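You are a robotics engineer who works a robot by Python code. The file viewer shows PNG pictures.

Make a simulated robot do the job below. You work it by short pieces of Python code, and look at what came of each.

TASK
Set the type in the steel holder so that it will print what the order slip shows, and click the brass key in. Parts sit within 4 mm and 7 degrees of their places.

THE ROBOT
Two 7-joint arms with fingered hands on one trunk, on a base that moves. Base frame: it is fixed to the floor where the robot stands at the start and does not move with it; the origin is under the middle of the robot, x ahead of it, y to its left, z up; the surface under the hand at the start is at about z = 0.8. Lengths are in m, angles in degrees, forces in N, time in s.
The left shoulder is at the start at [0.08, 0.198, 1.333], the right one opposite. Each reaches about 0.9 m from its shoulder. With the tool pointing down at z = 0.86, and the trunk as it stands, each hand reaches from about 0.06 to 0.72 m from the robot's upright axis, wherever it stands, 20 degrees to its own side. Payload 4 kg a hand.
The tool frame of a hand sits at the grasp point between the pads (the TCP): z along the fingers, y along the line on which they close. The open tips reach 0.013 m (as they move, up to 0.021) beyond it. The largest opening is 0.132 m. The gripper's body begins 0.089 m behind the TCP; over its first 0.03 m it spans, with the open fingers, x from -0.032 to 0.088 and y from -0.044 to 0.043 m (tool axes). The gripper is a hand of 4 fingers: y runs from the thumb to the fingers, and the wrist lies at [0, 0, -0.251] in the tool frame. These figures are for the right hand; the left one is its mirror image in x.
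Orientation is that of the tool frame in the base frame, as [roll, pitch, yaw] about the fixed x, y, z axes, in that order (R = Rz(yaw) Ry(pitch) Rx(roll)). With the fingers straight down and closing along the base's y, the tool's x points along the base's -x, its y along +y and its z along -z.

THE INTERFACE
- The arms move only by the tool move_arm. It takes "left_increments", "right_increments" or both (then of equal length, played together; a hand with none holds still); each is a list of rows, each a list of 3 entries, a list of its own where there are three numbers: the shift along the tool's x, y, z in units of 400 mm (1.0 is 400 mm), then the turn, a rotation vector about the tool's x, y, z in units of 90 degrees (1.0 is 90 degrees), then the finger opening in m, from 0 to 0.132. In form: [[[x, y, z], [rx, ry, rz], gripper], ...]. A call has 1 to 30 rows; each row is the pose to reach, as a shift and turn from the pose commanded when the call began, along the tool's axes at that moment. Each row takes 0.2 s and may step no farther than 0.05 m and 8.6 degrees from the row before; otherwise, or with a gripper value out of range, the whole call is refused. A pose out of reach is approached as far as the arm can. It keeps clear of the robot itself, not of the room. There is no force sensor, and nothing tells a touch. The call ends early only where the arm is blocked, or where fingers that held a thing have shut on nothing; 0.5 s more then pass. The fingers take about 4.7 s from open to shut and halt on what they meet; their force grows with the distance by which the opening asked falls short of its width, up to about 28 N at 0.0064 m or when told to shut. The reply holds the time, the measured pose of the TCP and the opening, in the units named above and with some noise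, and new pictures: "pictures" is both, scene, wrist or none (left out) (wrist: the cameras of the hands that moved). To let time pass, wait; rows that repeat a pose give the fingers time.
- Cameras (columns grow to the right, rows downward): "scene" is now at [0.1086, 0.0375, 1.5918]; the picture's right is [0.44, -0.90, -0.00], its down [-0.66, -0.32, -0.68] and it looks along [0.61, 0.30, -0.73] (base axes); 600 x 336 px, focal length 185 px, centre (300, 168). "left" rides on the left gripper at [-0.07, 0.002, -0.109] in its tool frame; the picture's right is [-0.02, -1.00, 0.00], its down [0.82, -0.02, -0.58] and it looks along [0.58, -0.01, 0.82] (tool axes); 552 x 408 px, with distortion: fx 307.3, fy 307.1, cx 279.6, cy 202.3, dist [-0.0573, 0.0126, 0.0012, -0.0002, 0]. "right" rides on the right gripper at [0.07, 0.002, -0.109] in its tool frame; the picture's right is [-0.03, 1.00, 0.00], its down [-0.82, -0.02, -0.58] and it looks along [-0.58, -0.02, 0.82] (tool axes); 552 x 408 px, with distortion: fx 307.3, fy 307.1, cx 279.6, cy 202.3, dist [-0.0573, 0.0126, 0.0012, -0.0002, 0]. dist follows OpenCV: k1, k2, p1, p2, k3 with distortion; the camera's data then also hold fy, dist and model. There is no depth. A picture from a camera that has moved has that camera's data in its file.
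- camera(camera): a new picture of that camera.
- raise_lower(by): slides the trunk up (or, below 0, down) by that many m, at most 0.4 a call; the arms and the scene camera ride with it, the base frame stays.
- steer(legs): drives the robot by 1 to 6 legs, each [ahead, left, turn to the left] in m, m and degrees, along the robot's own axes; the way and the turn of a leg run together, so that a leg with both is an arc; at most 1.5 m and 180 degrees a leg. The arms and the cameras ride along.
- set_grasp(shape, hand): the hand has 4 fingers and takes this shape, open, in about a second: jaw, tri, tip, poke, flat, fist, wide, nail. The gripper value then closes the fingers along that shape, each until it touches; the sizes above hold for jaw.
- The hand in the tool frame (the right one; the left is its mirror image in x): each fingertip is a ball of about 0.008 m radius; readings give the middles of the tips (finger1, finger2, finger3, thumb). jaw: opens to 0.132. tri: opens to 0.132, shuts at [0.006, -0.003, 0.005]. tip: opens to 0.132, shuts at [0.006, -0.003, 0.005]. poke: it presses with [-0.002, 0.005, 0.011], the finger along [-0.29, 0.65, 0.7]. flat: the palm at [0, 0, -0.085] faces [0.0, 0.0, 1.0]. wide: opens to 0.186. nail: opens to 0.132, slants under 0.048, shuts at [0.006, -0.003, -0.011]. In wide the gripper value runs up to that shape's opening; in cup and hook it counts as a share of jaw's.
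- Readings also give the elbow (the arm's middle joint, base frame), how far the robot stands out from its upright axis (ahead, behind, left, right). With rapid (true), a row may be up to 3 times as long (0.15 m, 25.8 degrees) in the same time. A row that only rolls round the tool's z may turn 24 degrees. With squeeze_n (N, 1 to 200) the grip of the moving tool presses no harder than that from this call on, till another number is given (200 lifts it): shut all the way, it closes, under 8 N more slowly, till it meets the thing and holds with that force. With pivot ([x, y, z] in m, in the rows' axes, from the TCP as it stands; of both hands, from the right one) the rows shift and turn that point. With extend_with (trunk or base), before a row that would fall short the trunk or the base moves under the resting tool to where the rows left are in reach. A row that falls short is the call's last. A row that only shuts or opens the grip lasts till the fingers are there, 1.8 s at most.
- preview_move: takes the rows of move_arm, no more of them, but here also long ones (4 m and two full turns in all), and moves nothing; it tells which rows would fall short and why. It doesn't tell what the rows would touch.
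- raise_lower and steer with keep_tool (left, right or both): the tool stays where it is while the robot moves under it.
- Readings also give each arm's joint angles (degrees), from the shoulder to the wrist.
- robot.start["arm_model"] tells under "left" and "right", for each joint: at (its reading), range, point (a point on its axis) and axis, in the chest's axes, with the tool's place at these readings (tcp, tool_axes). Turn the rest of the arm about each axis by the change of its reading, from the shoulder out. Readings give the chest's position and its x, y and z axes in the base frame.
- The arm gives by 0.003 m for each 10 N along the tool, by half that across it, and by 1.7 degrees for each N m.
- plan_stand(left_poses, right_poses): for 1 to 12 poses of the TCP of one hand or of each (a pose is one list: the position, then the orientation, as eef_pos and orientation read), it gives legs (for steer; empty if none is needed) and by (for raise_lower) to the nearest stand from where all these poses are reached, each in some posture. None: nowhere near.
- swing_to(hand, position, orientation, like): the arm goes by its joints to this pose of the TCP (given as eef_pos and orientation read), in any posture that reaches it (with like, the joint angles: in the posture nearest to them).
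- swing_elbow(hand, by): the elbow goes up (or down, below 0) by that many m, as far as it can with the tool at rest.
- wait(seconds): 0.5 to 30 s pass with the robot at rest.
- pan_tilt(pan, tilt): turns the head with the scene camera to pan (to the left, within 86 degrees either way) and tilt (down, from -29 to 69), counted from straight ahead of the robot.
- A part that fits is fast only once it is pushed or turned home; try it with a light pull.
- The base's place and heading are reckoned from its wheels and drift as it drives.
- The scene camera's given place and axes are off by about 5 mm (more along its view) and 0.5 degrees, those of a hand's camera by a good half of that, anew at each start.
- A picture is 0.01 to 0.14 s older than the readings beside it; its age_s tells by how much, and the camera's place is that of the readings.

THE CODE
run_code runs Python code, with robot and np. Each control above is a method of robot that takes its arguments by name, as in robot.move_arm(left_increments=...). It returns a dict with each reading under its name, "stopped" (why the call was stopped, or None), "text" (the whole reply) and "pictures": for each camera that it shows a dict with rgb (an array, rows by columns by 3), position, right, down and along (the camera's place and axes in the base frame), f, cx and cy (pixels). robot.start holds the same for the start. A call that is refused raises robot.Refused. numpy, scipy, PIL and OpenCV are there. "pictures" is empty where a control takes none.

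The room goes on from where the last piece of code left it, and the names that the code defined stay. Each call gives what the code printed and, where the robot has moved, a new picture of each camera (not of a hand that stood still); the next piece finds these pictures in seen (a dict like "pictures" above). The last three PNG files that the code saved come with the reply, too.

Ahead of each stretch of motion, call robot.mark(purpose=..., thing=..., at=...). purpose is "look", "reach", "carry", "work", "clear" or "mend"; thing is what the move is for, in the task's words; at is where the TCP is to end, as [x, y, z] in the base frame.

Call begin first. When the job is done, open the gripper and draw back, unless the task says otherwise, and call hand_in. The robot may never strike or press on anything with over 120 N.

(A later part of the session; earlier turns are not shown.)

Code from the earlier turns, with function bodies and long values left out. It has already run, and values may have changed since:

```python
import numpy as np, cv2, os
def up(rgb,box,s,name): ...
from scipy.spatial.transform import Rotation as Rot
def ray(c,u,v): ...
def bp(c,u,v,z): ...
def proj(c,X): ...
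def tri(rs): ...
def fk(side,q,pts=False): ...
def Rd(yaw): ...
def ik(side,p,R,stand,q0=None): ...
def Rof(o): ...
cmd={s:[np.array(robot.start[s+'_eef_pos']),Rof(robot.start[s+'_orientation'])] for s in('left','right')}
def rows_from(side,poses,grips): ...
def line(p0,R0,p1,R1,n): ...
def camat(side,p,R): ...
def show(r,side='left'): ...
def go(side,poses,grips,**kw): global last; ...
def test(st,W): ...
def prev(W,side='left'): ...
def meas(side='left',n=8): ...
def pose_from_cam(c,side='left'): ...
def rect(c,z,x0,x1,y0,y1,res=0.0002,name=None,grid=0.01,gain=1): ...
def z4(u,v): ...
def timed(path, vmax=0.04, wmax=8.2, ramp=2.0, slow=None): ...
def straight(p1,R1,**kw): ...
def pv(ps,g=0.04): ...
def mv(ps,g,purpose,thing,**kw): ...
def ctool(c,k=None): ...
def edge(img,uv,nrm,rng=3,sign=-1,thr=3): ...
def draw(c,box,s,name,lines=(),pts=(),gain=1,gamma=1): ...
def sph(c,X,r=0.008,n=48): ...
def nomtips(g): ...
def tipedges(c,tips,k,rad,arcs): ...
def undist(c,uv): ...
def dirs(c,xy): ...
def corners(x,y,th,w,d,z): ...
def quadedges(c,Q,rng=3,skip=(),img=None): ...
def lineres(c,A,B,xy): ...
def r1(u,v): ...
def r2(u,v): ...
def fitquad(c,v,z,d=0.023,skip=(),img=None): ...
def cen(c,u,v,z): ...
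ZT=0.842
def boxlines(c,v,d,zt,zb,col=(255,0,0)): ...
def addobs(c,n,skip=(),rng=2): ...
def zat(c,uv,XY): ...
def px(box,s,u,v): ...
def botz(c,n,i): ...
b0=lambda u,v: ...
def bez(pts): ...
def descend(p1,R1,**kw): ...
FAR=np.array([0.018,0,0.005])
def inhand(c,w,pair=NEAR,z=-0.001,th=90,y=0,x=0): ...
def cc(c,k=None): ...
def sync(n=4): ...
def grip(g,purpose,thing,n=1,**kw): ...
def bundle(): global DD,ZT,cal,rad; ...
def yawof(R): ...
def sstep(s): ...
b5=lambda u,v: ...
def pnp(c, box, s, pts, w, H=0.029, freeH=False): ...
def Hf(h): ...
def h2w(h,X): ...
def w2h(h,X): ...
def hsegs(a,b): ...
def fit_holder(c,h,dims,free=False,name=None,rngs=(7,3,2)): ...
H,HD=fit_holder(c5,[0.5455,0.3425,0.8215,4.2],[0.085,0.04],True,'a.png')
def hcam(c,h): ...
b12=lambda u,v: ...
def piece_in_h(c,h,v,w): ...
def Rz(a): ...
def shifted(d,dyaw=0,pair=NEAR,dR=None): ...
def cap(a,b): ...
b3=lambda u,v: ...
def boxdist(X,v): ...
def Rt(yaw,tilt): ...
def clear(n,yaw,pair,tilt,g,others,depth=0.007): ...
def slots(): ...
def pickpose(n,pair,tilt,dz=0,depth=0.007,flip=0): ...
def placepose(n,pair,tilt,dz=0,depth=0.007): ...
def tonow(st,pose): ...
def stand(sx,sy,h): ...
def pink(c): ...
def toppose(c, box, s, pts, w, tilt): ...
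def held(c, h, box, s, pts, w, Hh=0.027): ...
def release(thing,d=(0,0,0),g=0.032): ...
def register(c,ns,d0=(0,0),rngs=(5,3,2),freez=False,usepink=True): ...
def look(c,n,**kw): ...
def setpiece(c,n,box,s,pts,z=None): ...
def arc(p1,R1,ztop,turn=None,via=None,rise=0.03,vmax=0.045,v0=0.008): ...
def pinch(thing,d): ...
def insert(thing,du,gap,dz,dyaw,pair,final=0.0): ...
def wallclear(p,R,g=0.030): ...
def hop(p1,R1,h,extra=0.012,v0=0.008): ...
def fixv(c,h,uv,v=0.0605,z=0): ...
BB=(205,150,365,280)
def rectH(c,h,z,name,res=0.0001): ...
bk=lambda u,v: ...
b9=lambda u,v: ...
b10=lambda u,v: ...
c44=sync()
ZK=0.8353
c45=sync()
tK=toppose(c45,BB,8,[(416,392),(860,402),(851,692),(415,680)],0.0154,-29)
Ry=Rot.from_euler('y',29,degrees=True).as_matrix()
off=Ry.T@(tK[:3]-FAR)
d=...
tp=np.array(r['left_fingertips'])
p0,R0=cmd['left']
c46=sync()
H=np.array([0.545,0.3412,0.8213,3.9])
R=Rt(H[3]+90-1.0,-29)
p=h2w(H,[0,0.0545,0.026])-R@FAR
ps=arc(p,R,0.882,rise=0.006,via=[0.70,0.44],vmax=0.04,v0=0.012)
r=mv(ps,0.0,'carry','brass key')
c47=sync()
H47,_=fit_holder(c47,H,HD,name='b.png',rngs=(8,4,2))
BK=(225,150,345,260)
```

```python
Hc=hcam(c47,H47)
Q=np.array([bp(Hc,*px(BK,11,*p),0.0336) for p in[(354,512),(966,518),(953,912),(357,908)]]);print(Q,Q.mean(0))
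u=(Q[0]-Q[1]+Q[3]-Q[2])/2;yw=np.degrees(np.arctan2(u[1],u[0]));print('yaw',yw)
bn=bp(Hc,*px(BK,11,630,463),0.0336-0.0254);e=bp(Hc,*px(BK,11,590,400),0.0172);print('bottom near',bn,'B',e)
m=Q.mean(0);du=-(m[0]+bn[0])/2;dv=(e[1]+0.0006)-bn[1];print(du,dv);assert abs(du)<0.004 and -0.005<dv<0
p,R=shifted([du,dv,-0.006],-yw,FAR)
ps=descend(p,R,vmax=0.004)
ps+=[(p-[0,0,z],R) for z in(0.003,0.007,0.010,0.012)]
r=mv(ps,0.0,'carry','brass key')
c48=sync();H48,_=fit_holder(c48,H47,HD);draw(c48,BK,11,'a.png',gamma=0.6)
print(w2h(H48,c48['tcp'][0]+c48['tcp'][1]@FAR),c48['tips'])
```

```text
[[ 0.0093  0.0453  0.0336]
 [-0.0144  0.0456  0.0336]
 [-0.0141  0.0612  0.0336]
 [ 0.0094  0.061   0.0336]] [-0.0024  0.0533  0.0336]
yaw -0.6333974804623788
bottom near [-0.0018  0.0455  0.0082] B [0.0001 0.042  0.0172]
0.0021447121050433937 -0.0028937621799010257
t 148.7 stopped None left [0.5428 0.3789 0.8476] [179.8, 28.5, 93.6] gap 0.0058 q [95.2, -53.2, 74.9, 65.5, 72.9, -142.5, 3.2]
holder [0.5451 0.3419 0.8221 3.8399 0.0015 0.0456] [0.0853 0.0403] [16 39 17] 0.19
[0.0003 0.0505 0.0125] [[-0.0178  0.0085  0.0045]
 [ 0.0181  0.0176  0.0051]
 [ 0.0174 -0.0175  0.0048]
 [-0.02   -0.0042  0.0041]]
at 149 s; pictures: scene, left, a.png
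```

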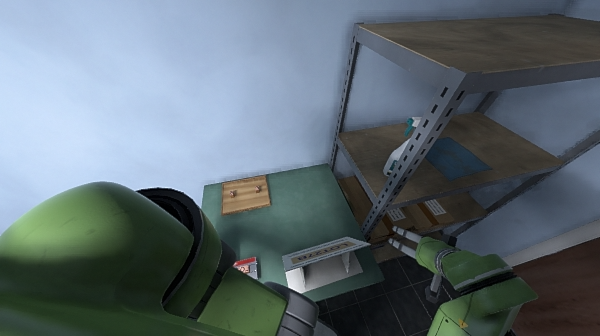

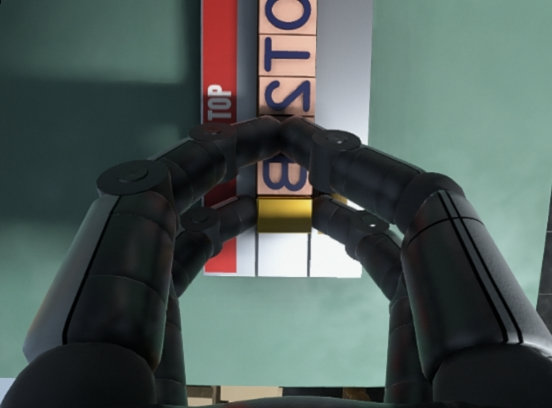

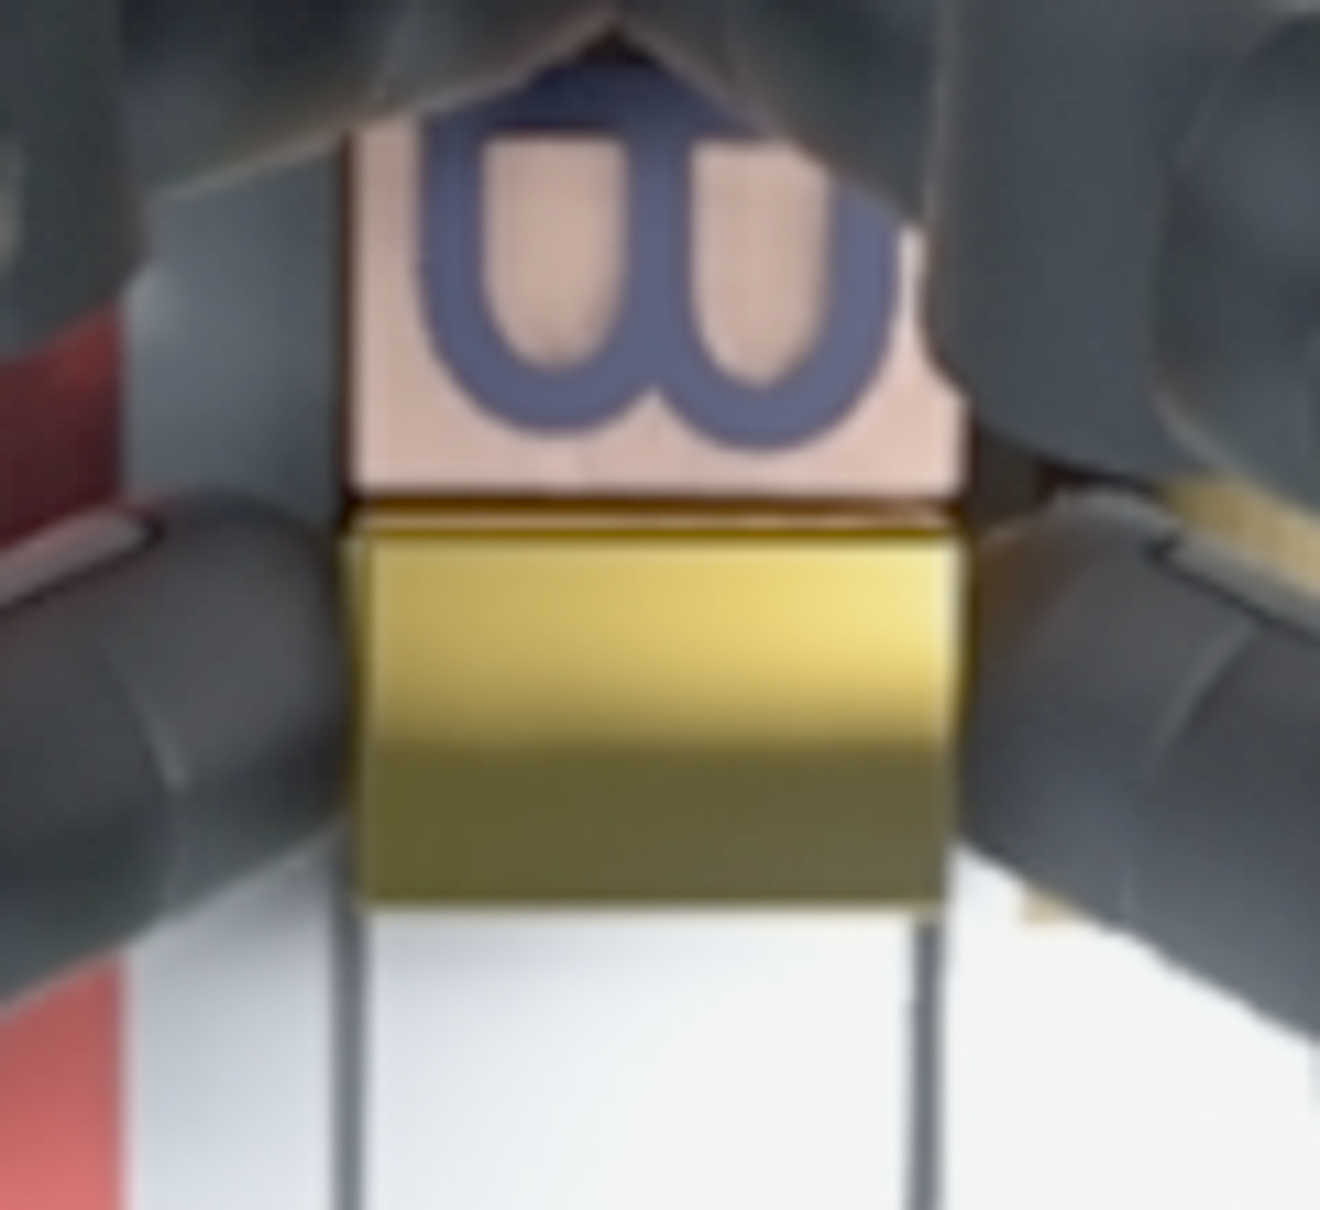

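```python
r=release('brass key',[0,0,0.003],g=0.040)
c49=sync(8);H49,_=fit_holder(c49,H47,HD);draw(c49,BK,11,'a.png',gamma=0.6);rectH(c49,H49,0.0172,'b.png')
print(w2h(H49,c49['tcp'][0]+c49['tcp'][1]@FAR),c49['tips'])
```

```text
t 150.2 stopped None left [0.5432 0.3792 0.848 ] [180.0, 28.4, 93.8] gap 0.0419 q [95.1, -53.4, 75.2, 65.3, 73.0, -142.7, 3.6]
holder [0.5451 0.3422 0.822  3.9107 0.0097 0.0384] [0.0853 0.0403] [20 40 19] 0.19
[0.0006 0.0505 0.013 ] [[-0.0177  0.0282  0.005 ]
 [ 0.017   0.0297  0.0053]
 [ 0.018  -0.0298  0.0049]
 [-0.0193 -0.028   0.0039]]
at 150 s; pictures: scene, left, a.png, b.png
```

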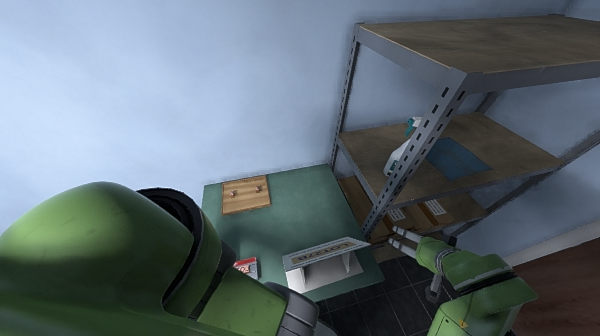

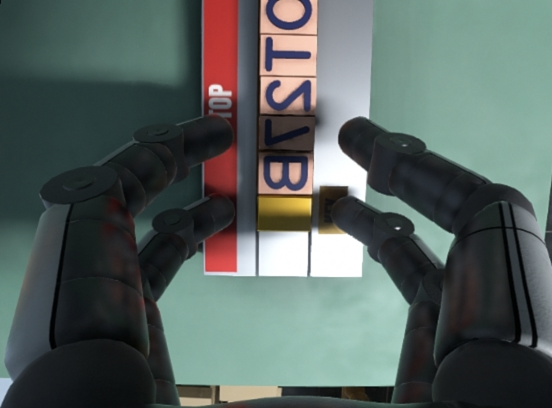

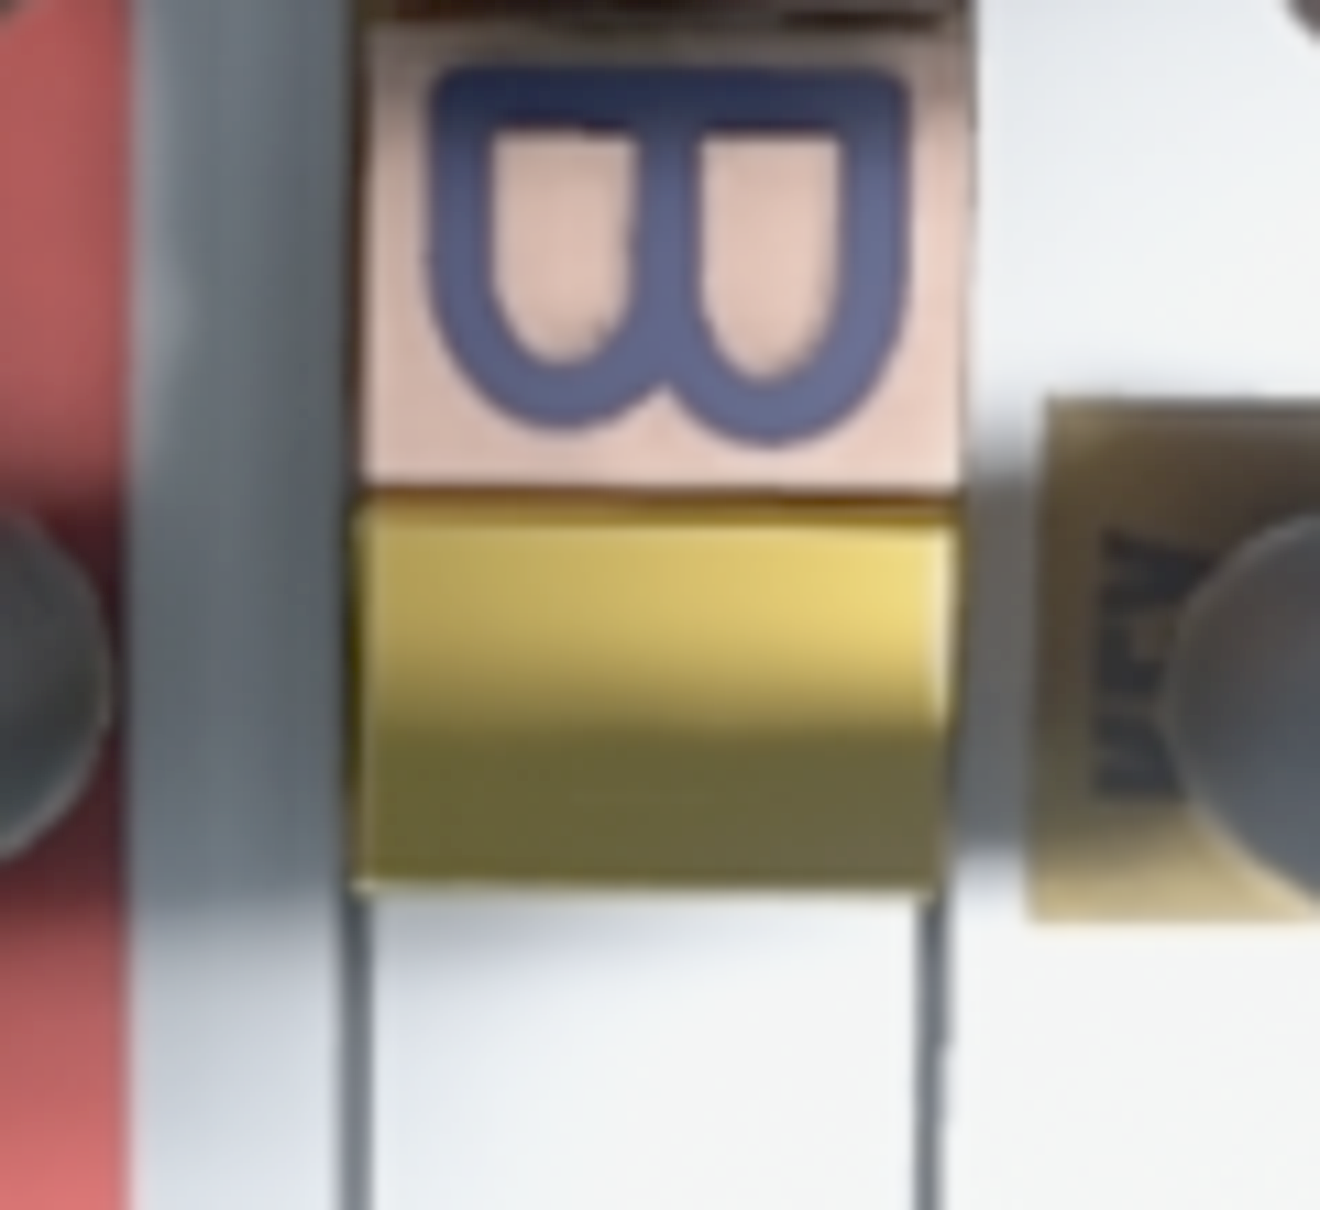

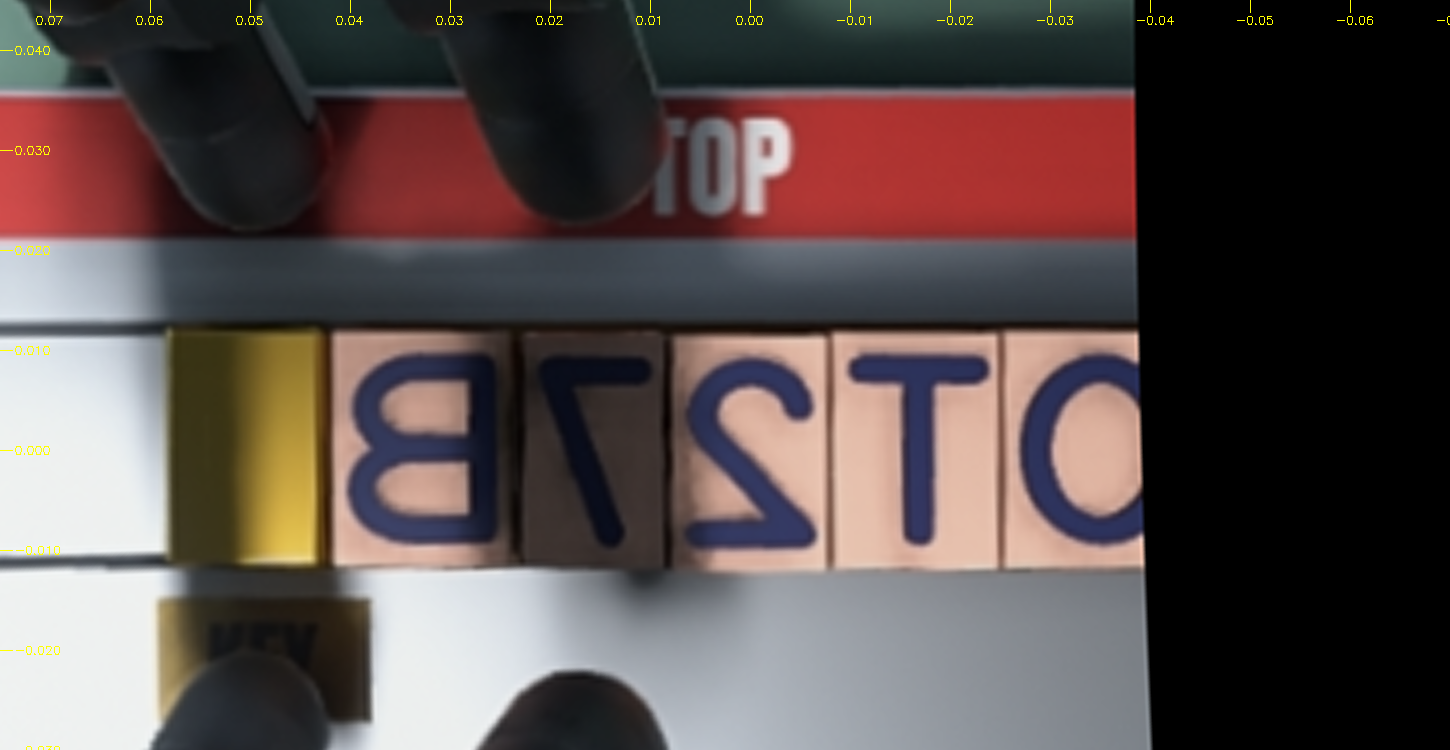

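```python
p,R=shifted([-0.0005,0.0012,0.022]);ps=straight(p,R,vmax=0.012)
r=mv(ps+[(p,R)],[0.044]*len(ps)+[0.0],'reach','brass key')
c50=sync(8);H50,_=fit_holder(c50,H47,HD);draw(c50,(205,120,365,280),8,'a.png',gamma=0.6)
print(w2h(H50,c50['tcp'][0]+c50['tcp'][1]@FAR),c50['tips'])
```

```text
t 154.2 stopped None left [0.5421 0.3803 0.8673] [-179.9, 28.7, 93.8] gap 0.0 q [95.3, -56.7, 80.7, 64.7, 75.8, -146.2, 6.6]
holder [ 0.5443  0.3419  0.8211  3.935   0.0022 -0.0423] [0.0853 0.0403] [18 30 18] 0.17
[0.0005 0.0518 0.0331] [[-0.0172  0.0065  0.0053]
 [ 0.0186  0.0062  0.0059]
 [ 0.0181 -0.0068  0.0048]
 [-0.0196 -0.0052  0.005 ]]
at 154 s; pictures: scene, left, a.png
```

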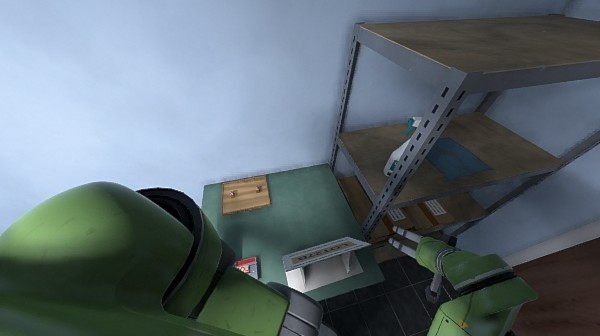

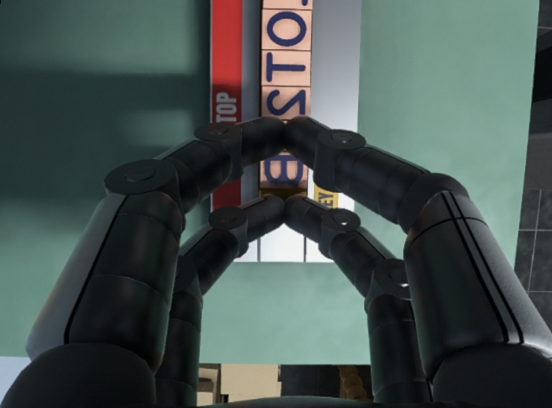

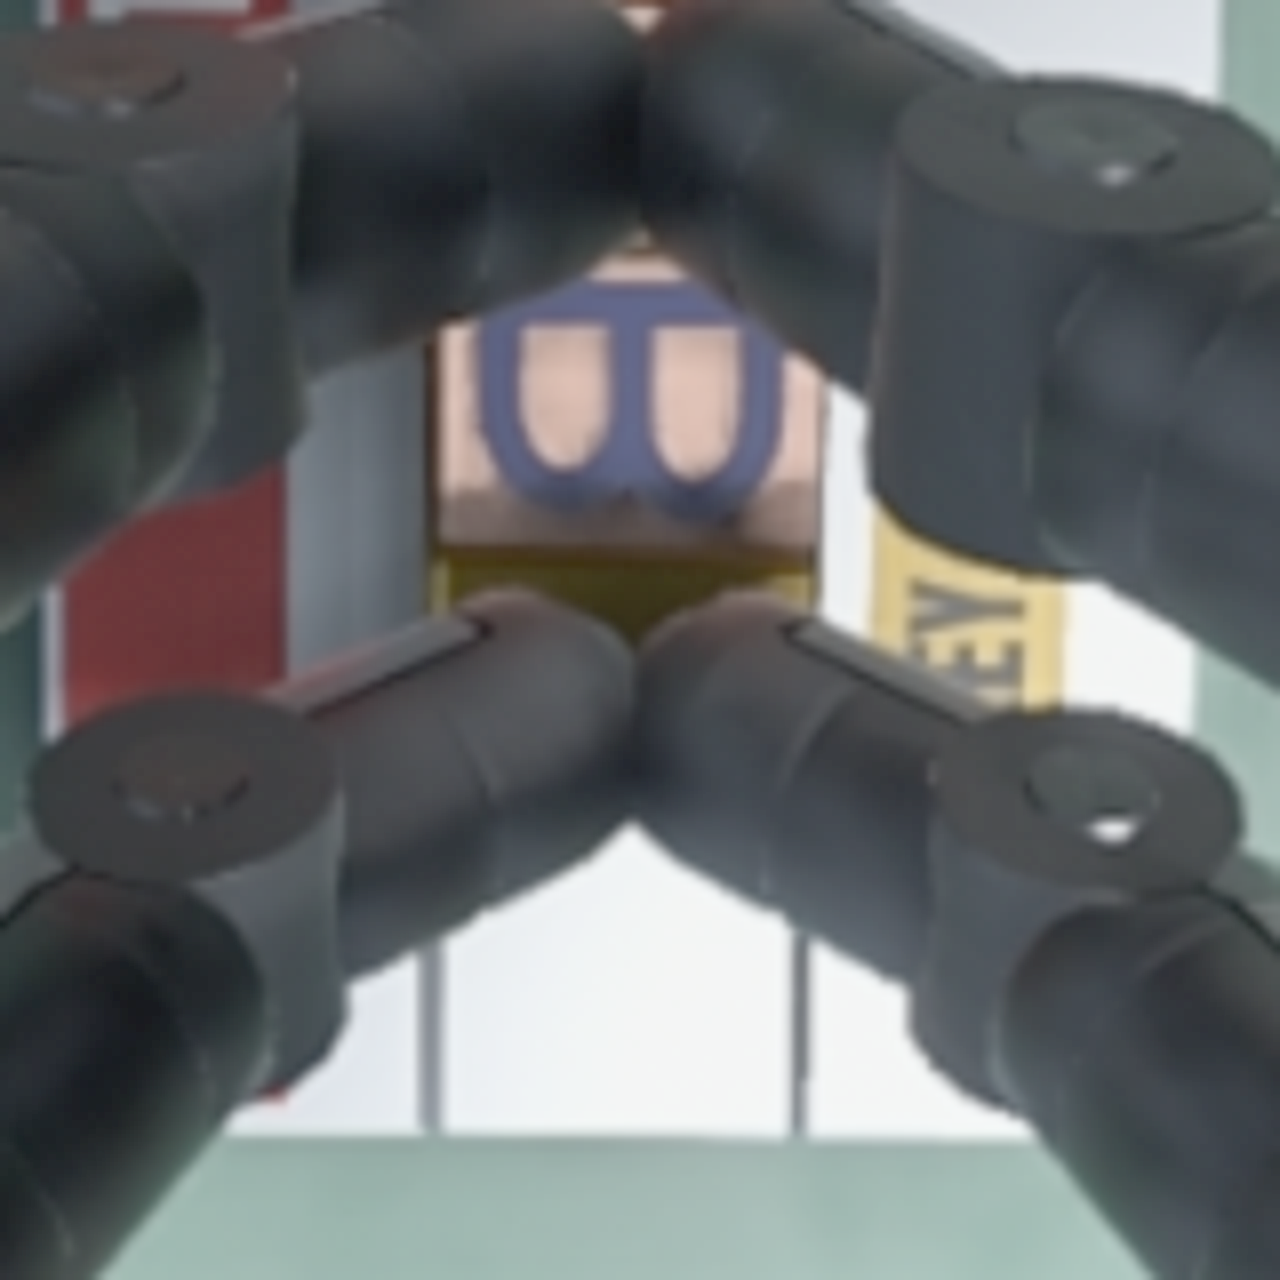

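```python
pA,RA=[x.copy() for x in cmd['left']]
r=mv([(pA-[0,0,z],RA) for z in(0.003,0.006,0.008,0.010,0.012,0.014)],0.0,'work','brass key')
c51=sync(8);H51,_=fit_holder(c51,H47,HD);draw(c51,(205,120,365,280),8,'a.png',gamma=0.6)
print(w2h(H51,c51['tcp'][0]+c51['tcp'][1]@FAR),c51['tips'],w2h(H51,c51['tcp'][0]+c51['tips'][1:3]@c51['tcp'][1].T))
```

```text
t 155.6 stopped None left [0.5446 0.3801 0.8619] [179.6, 28.2, 93.6] gap 0.0008 q [95.2, -55.2, 78.6, 64.9, 74.4, -144.4, 5.0]
holder [ 0.546   0.3416  0.8222  3.8552  0.0374 -0.0199] [0.0853 0.0403] [17 30 17] 0.14
[0.0013 0.0521 0.0267] [[-0.0172  0.0065  0.0053]
 [ 0.0187  0.006   0.0042]
 [ 0.0186 -0.007   0.0043]
 [-0.0191 -0.0059  0.004 ]] [[ 0.0073  0.0531  0.0271]
 [-0.0057  0.0529  0.027 ]]
at 156 s; pictures: scene, left, a.png
```

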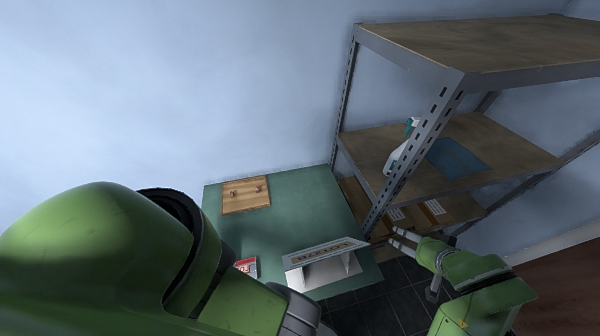

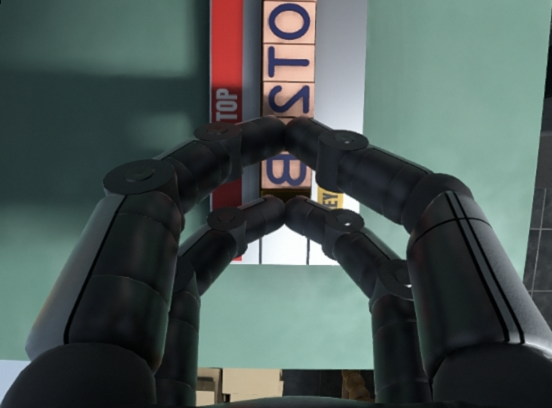

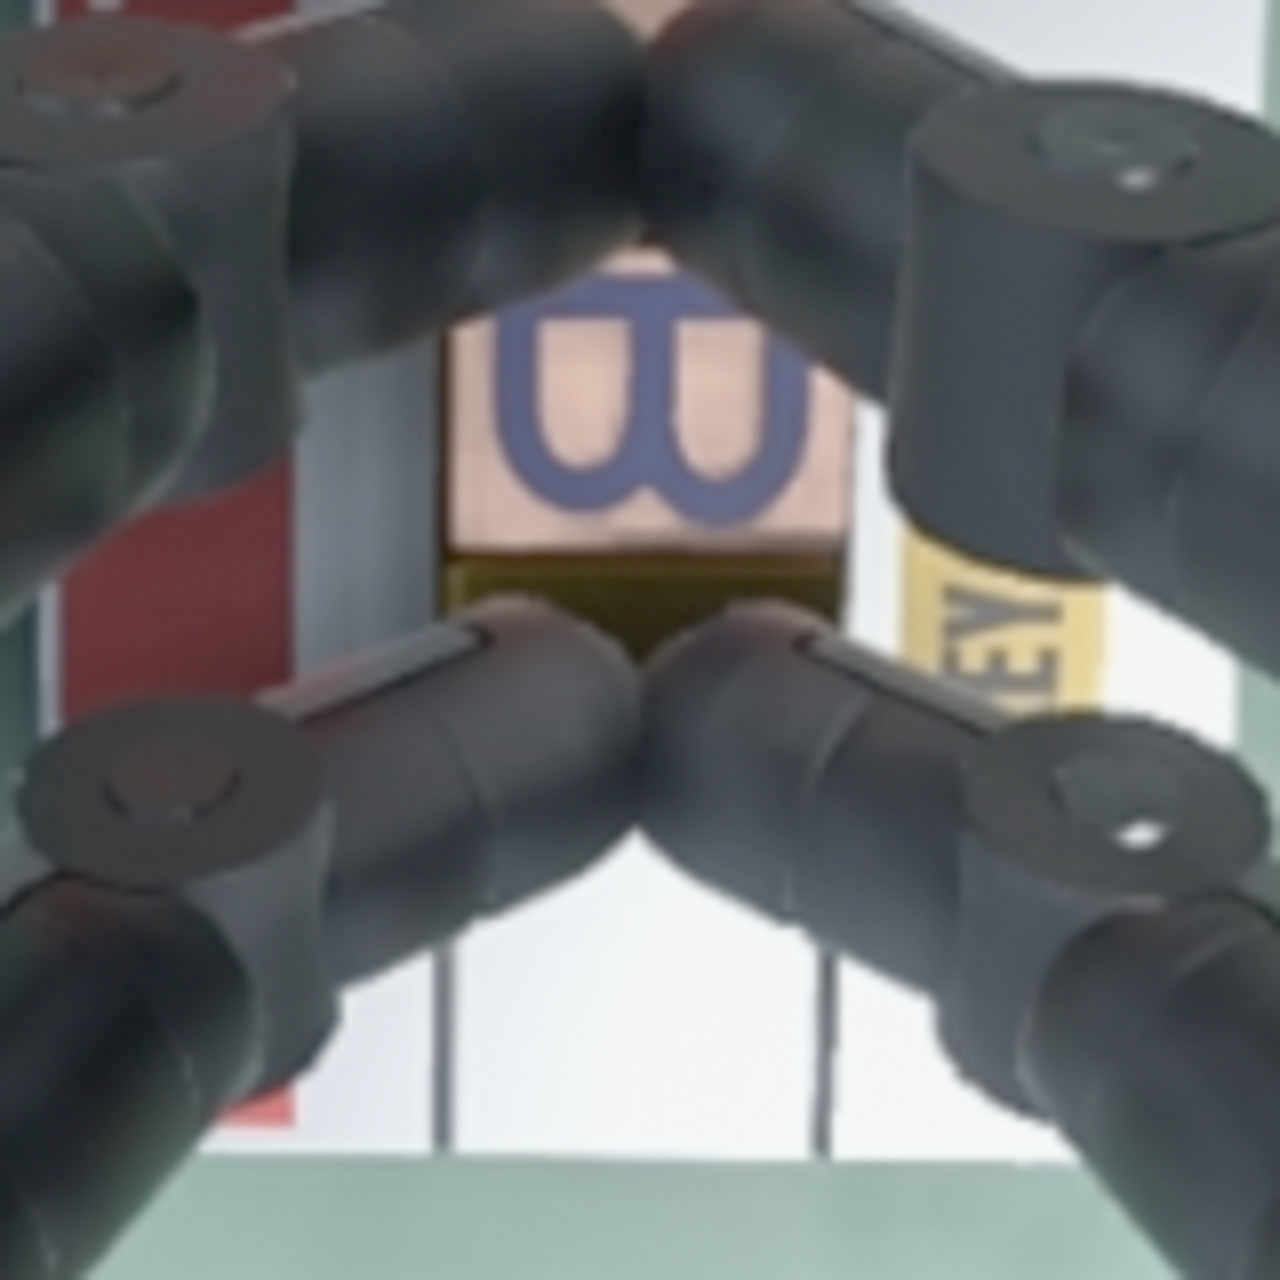

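```python
p,R=shifted([-0.001,-0.0012,0.013]);ps=straight(p,R,vmax=0.008)
r=mv(ps+[(p,R)],[0.0]*len(ps)+[0.033],'work','brass key')
c52=sync(8);H52,_=fit_holder(c52,H47,HD);draw(c52,BK,11,'a.png',gamma=0.6)
q=w2h(H52,c52['tcp'][0]+c52['tcp'][1]@FAR);print(q,c52['tips'])
assert c52['tips'][1,1]-c52['tips'][2,1]>0.044
p,R=shifted([0.0003-q[0],0.0508-q[1],0.0130-q[2]])
r=mv(descend(p,R,vmax=0.009),0.033,'work','brass key')
c53=sync(8);H53,_=fit_holder(c53,H47,HD);draw(c53,BK,11,'b.png',gamma=0.6);rectH(c53,H53,0.0172,'c.png')
print(w2h(H53,c53['tcp'][0]+c53['tcp'][1]@FAR))
```

```text
t 157.6 stopped None left [0.5441 0.3778 0.8663] [-180.0, 28.7, 93.9] gap 0.0332 q [95.3, -57.1, 80.8, 64.8, 75.4, -145.7, 6.2]
holder [ 0.5468  0.3403  0.8209  4.0357 -0.0397  0.018 ] [0.0853 0.0403] [22 39 22] 0.25
[-0.0001  0.051   0.0324] [[-0.0185  0.0251  0.006 ]
 [ 0.0176  0.0248  0.0058]
 [ 0.018  -0.027   0.0059]
 [-0.0191 -0.0248  0.005 ]]
t 158.9 stopped None left [0.5426 0.3791 0.8481] [-180.0, 28.7, 93.9] gap 0.0325 q [95.1, -53.9, 76.2, 64.5, 72.7, -142.4, 3.2]
holder [ 0.5448  0.3418  0.8216  4.0778 -0.0165  0.0276] [0.0853 0.0403] [20 40 17] 0.17
[0.0005 0.0507 0.0135]
at 159 s; pictures: scene, left, a.png, b.png, c.png
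```

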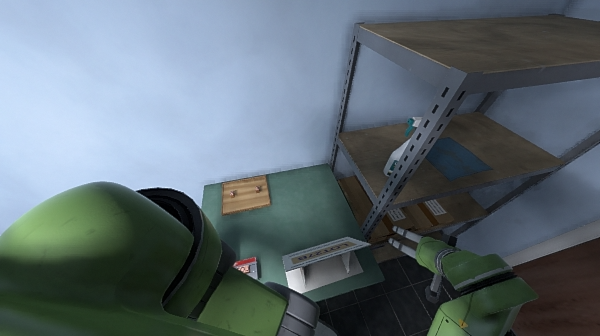

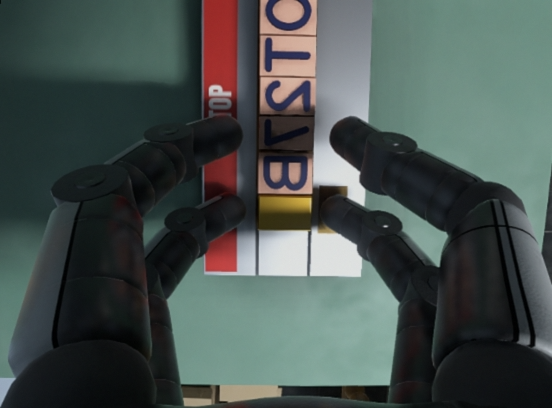

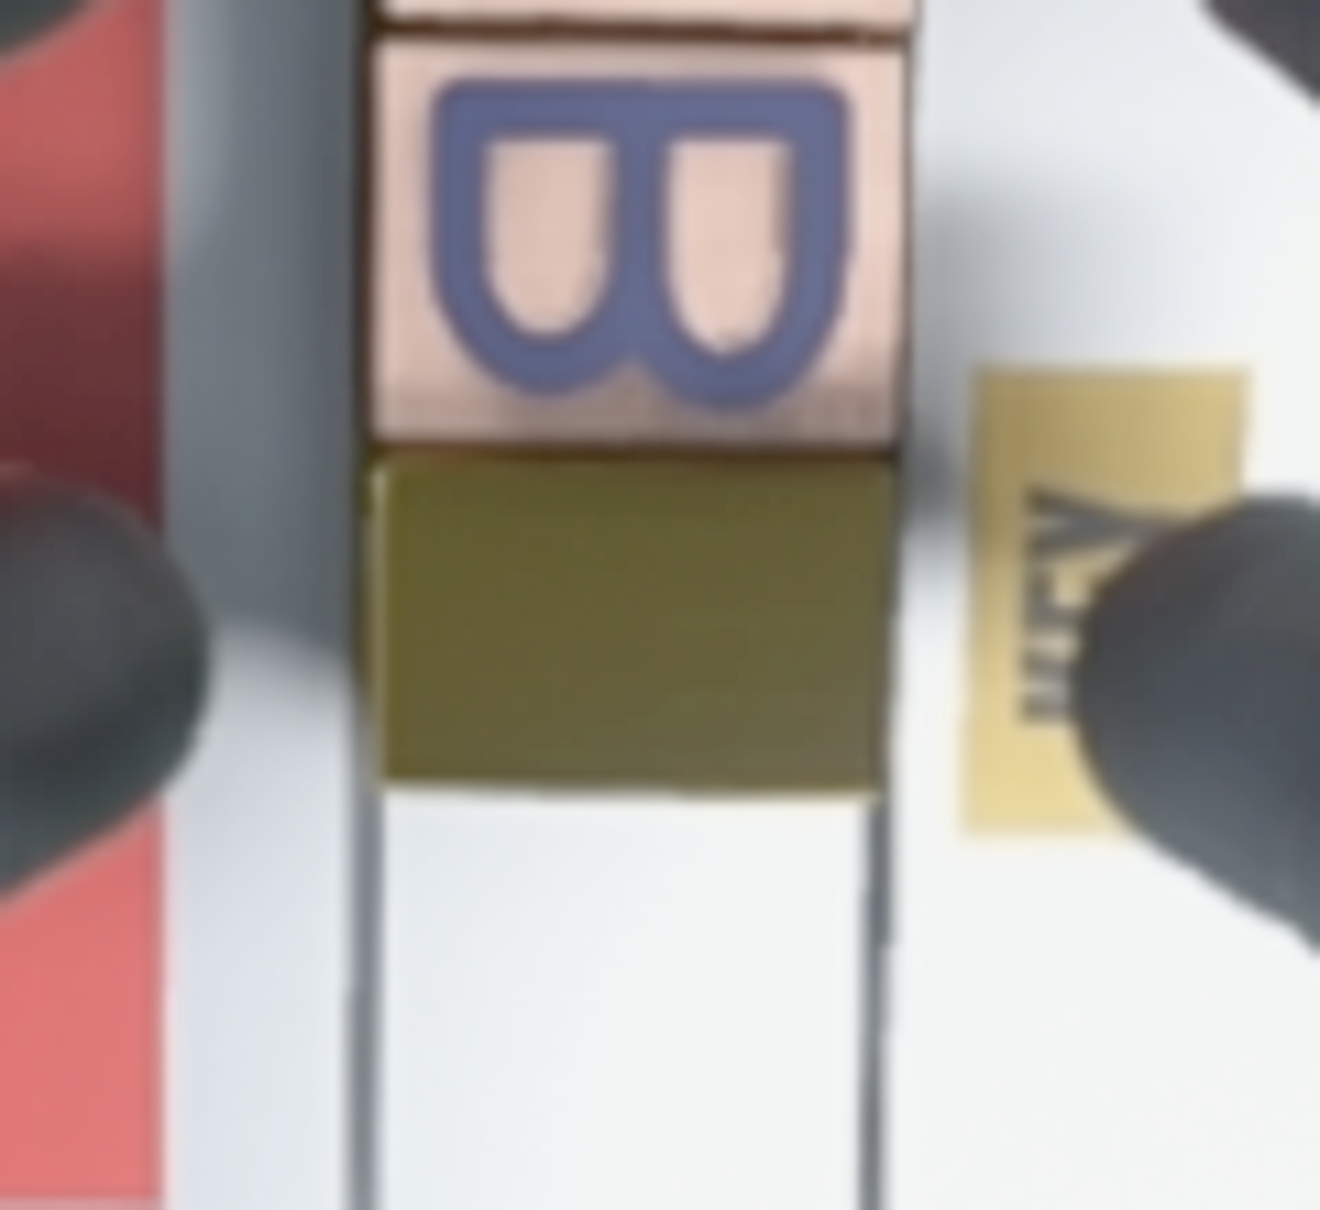

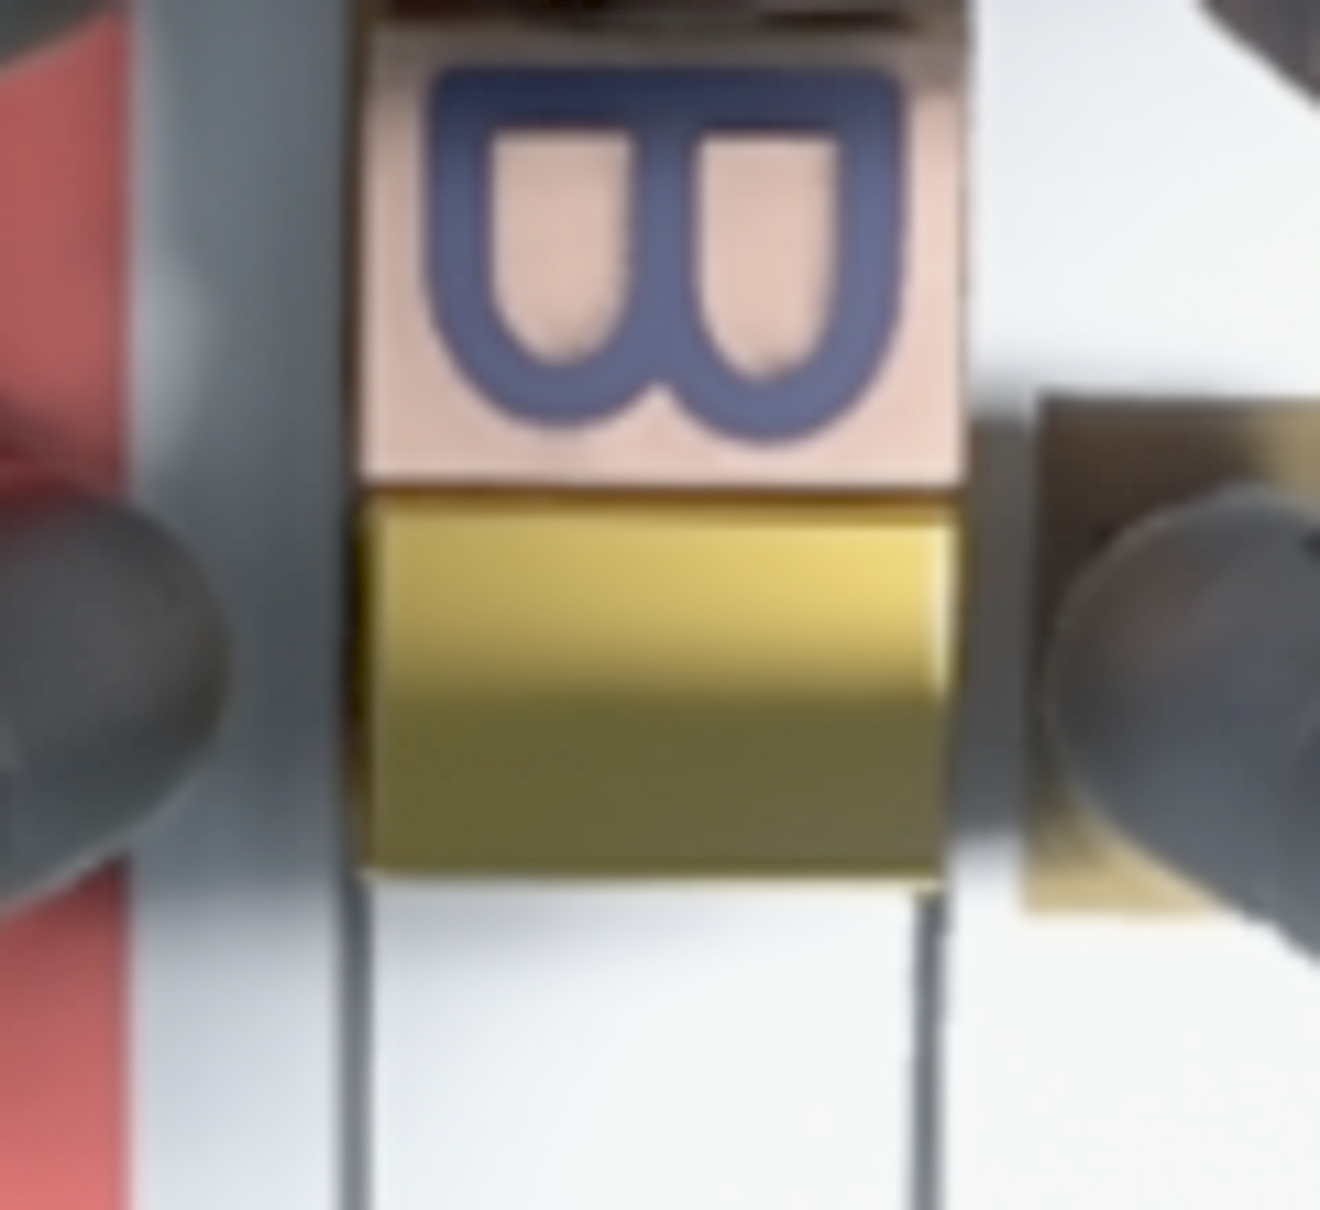

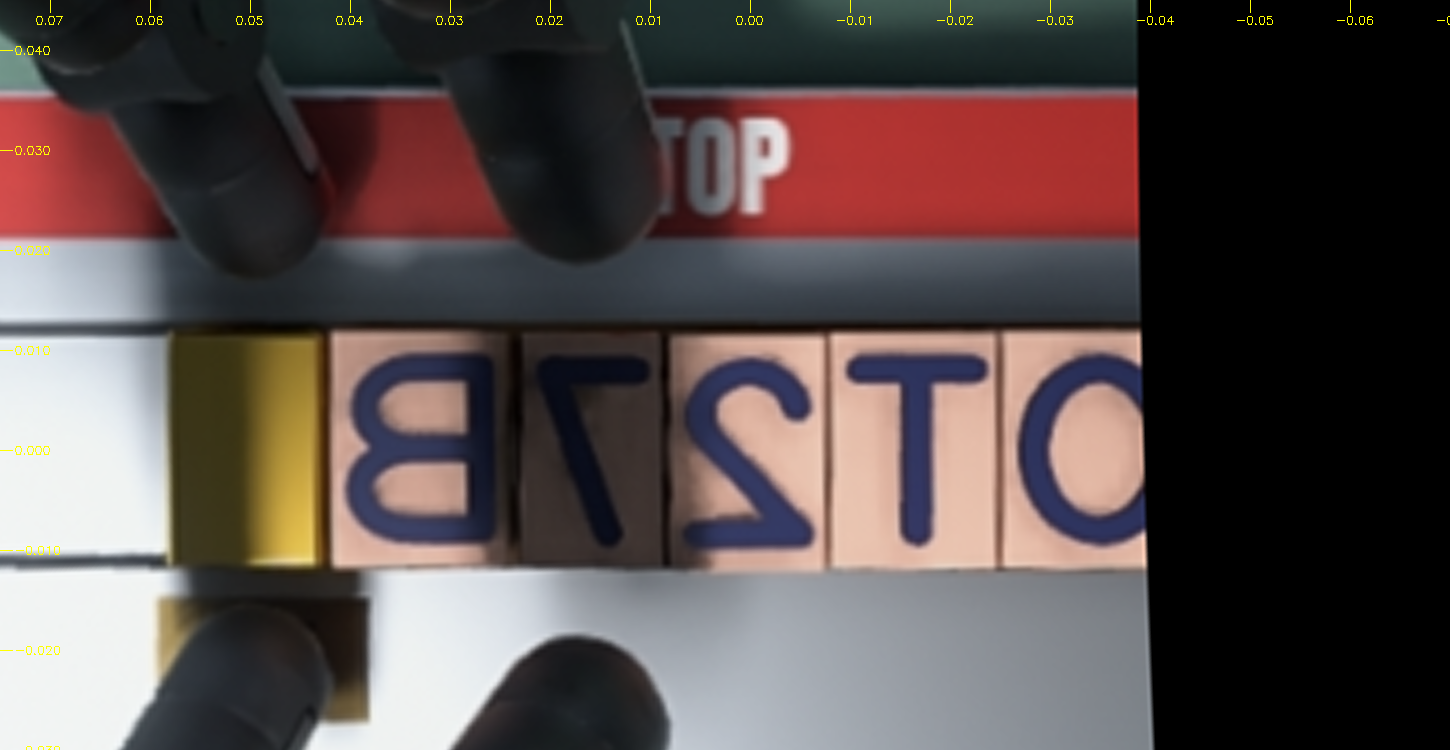

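```python
r=grip(0.0,'work','brass key',squeeze_n=4)
c54=sync(8);H54,_=fit_holder(c54,H47,HD);print(w2h(H54,c54['tcp'][0]+c54['tcp'][1]@FAR))
p0,R0=cmd['left']
r=mv([(p0+[0,0,z],R0) for z in(0.0015,0.0035,0.005)],0.0,'work','brass key')
c55=sync(8);H55,_=fit_holder(c55,H47,HD);print(w2h(H55,c55['tcp'][0]+c55['tcp'][1]@FAR),c55['tips'])
draw(c54,BK,11,'a.png',gamma=0.6);draw(c55,BK,11,'b.png',gamma=0.6)
```

```text
t 164.2 stopped None left [0.5426 0.3789 0.8478] [-180.0, 28.7, 93.9] gap 0.0081 q [95.2, -53.9, 76.1, 64.6, 72.6, -142.3, 3.1]
[[-0.019, 0.0062, 0.0049], [0.0176, 0.0182, 0.0046], [0.0185, -0.0186, 0.0049], [-0.0187, -0.0069, 0.0044]]
holder [ 0.5448  0.3418  0.8215  3.9817 -0.0463  0.0216] [0.0853 0.0403] [16 39 18] 0.28
[0.0004 0.0506 0.0133]
t 166.3 stopped None left [0.5439 0.3793 0.8524] [-180.0, 28.7, 93.9] gap 0.0077 q [95.1, -54.6, 77.1, 64.6, 73.2, -142.9, 3.7]
holder [ 0.5459  0.3423  0.8224  4.0566 -0.0088 -0.0732] [0.0853 0.0403] [17 39 18] 0.22
[0.0007 0.0505 0.017 ] [[-0.019   0.0062  0.0049]
 [ 0.0176  0.0182  0.0046]
 [ 0.0185 -0.0186  0.0049]
 [-0.0187 -0.0069  0.0044]]
at 167 s; pictures: scene, left, a.png, b.png
```

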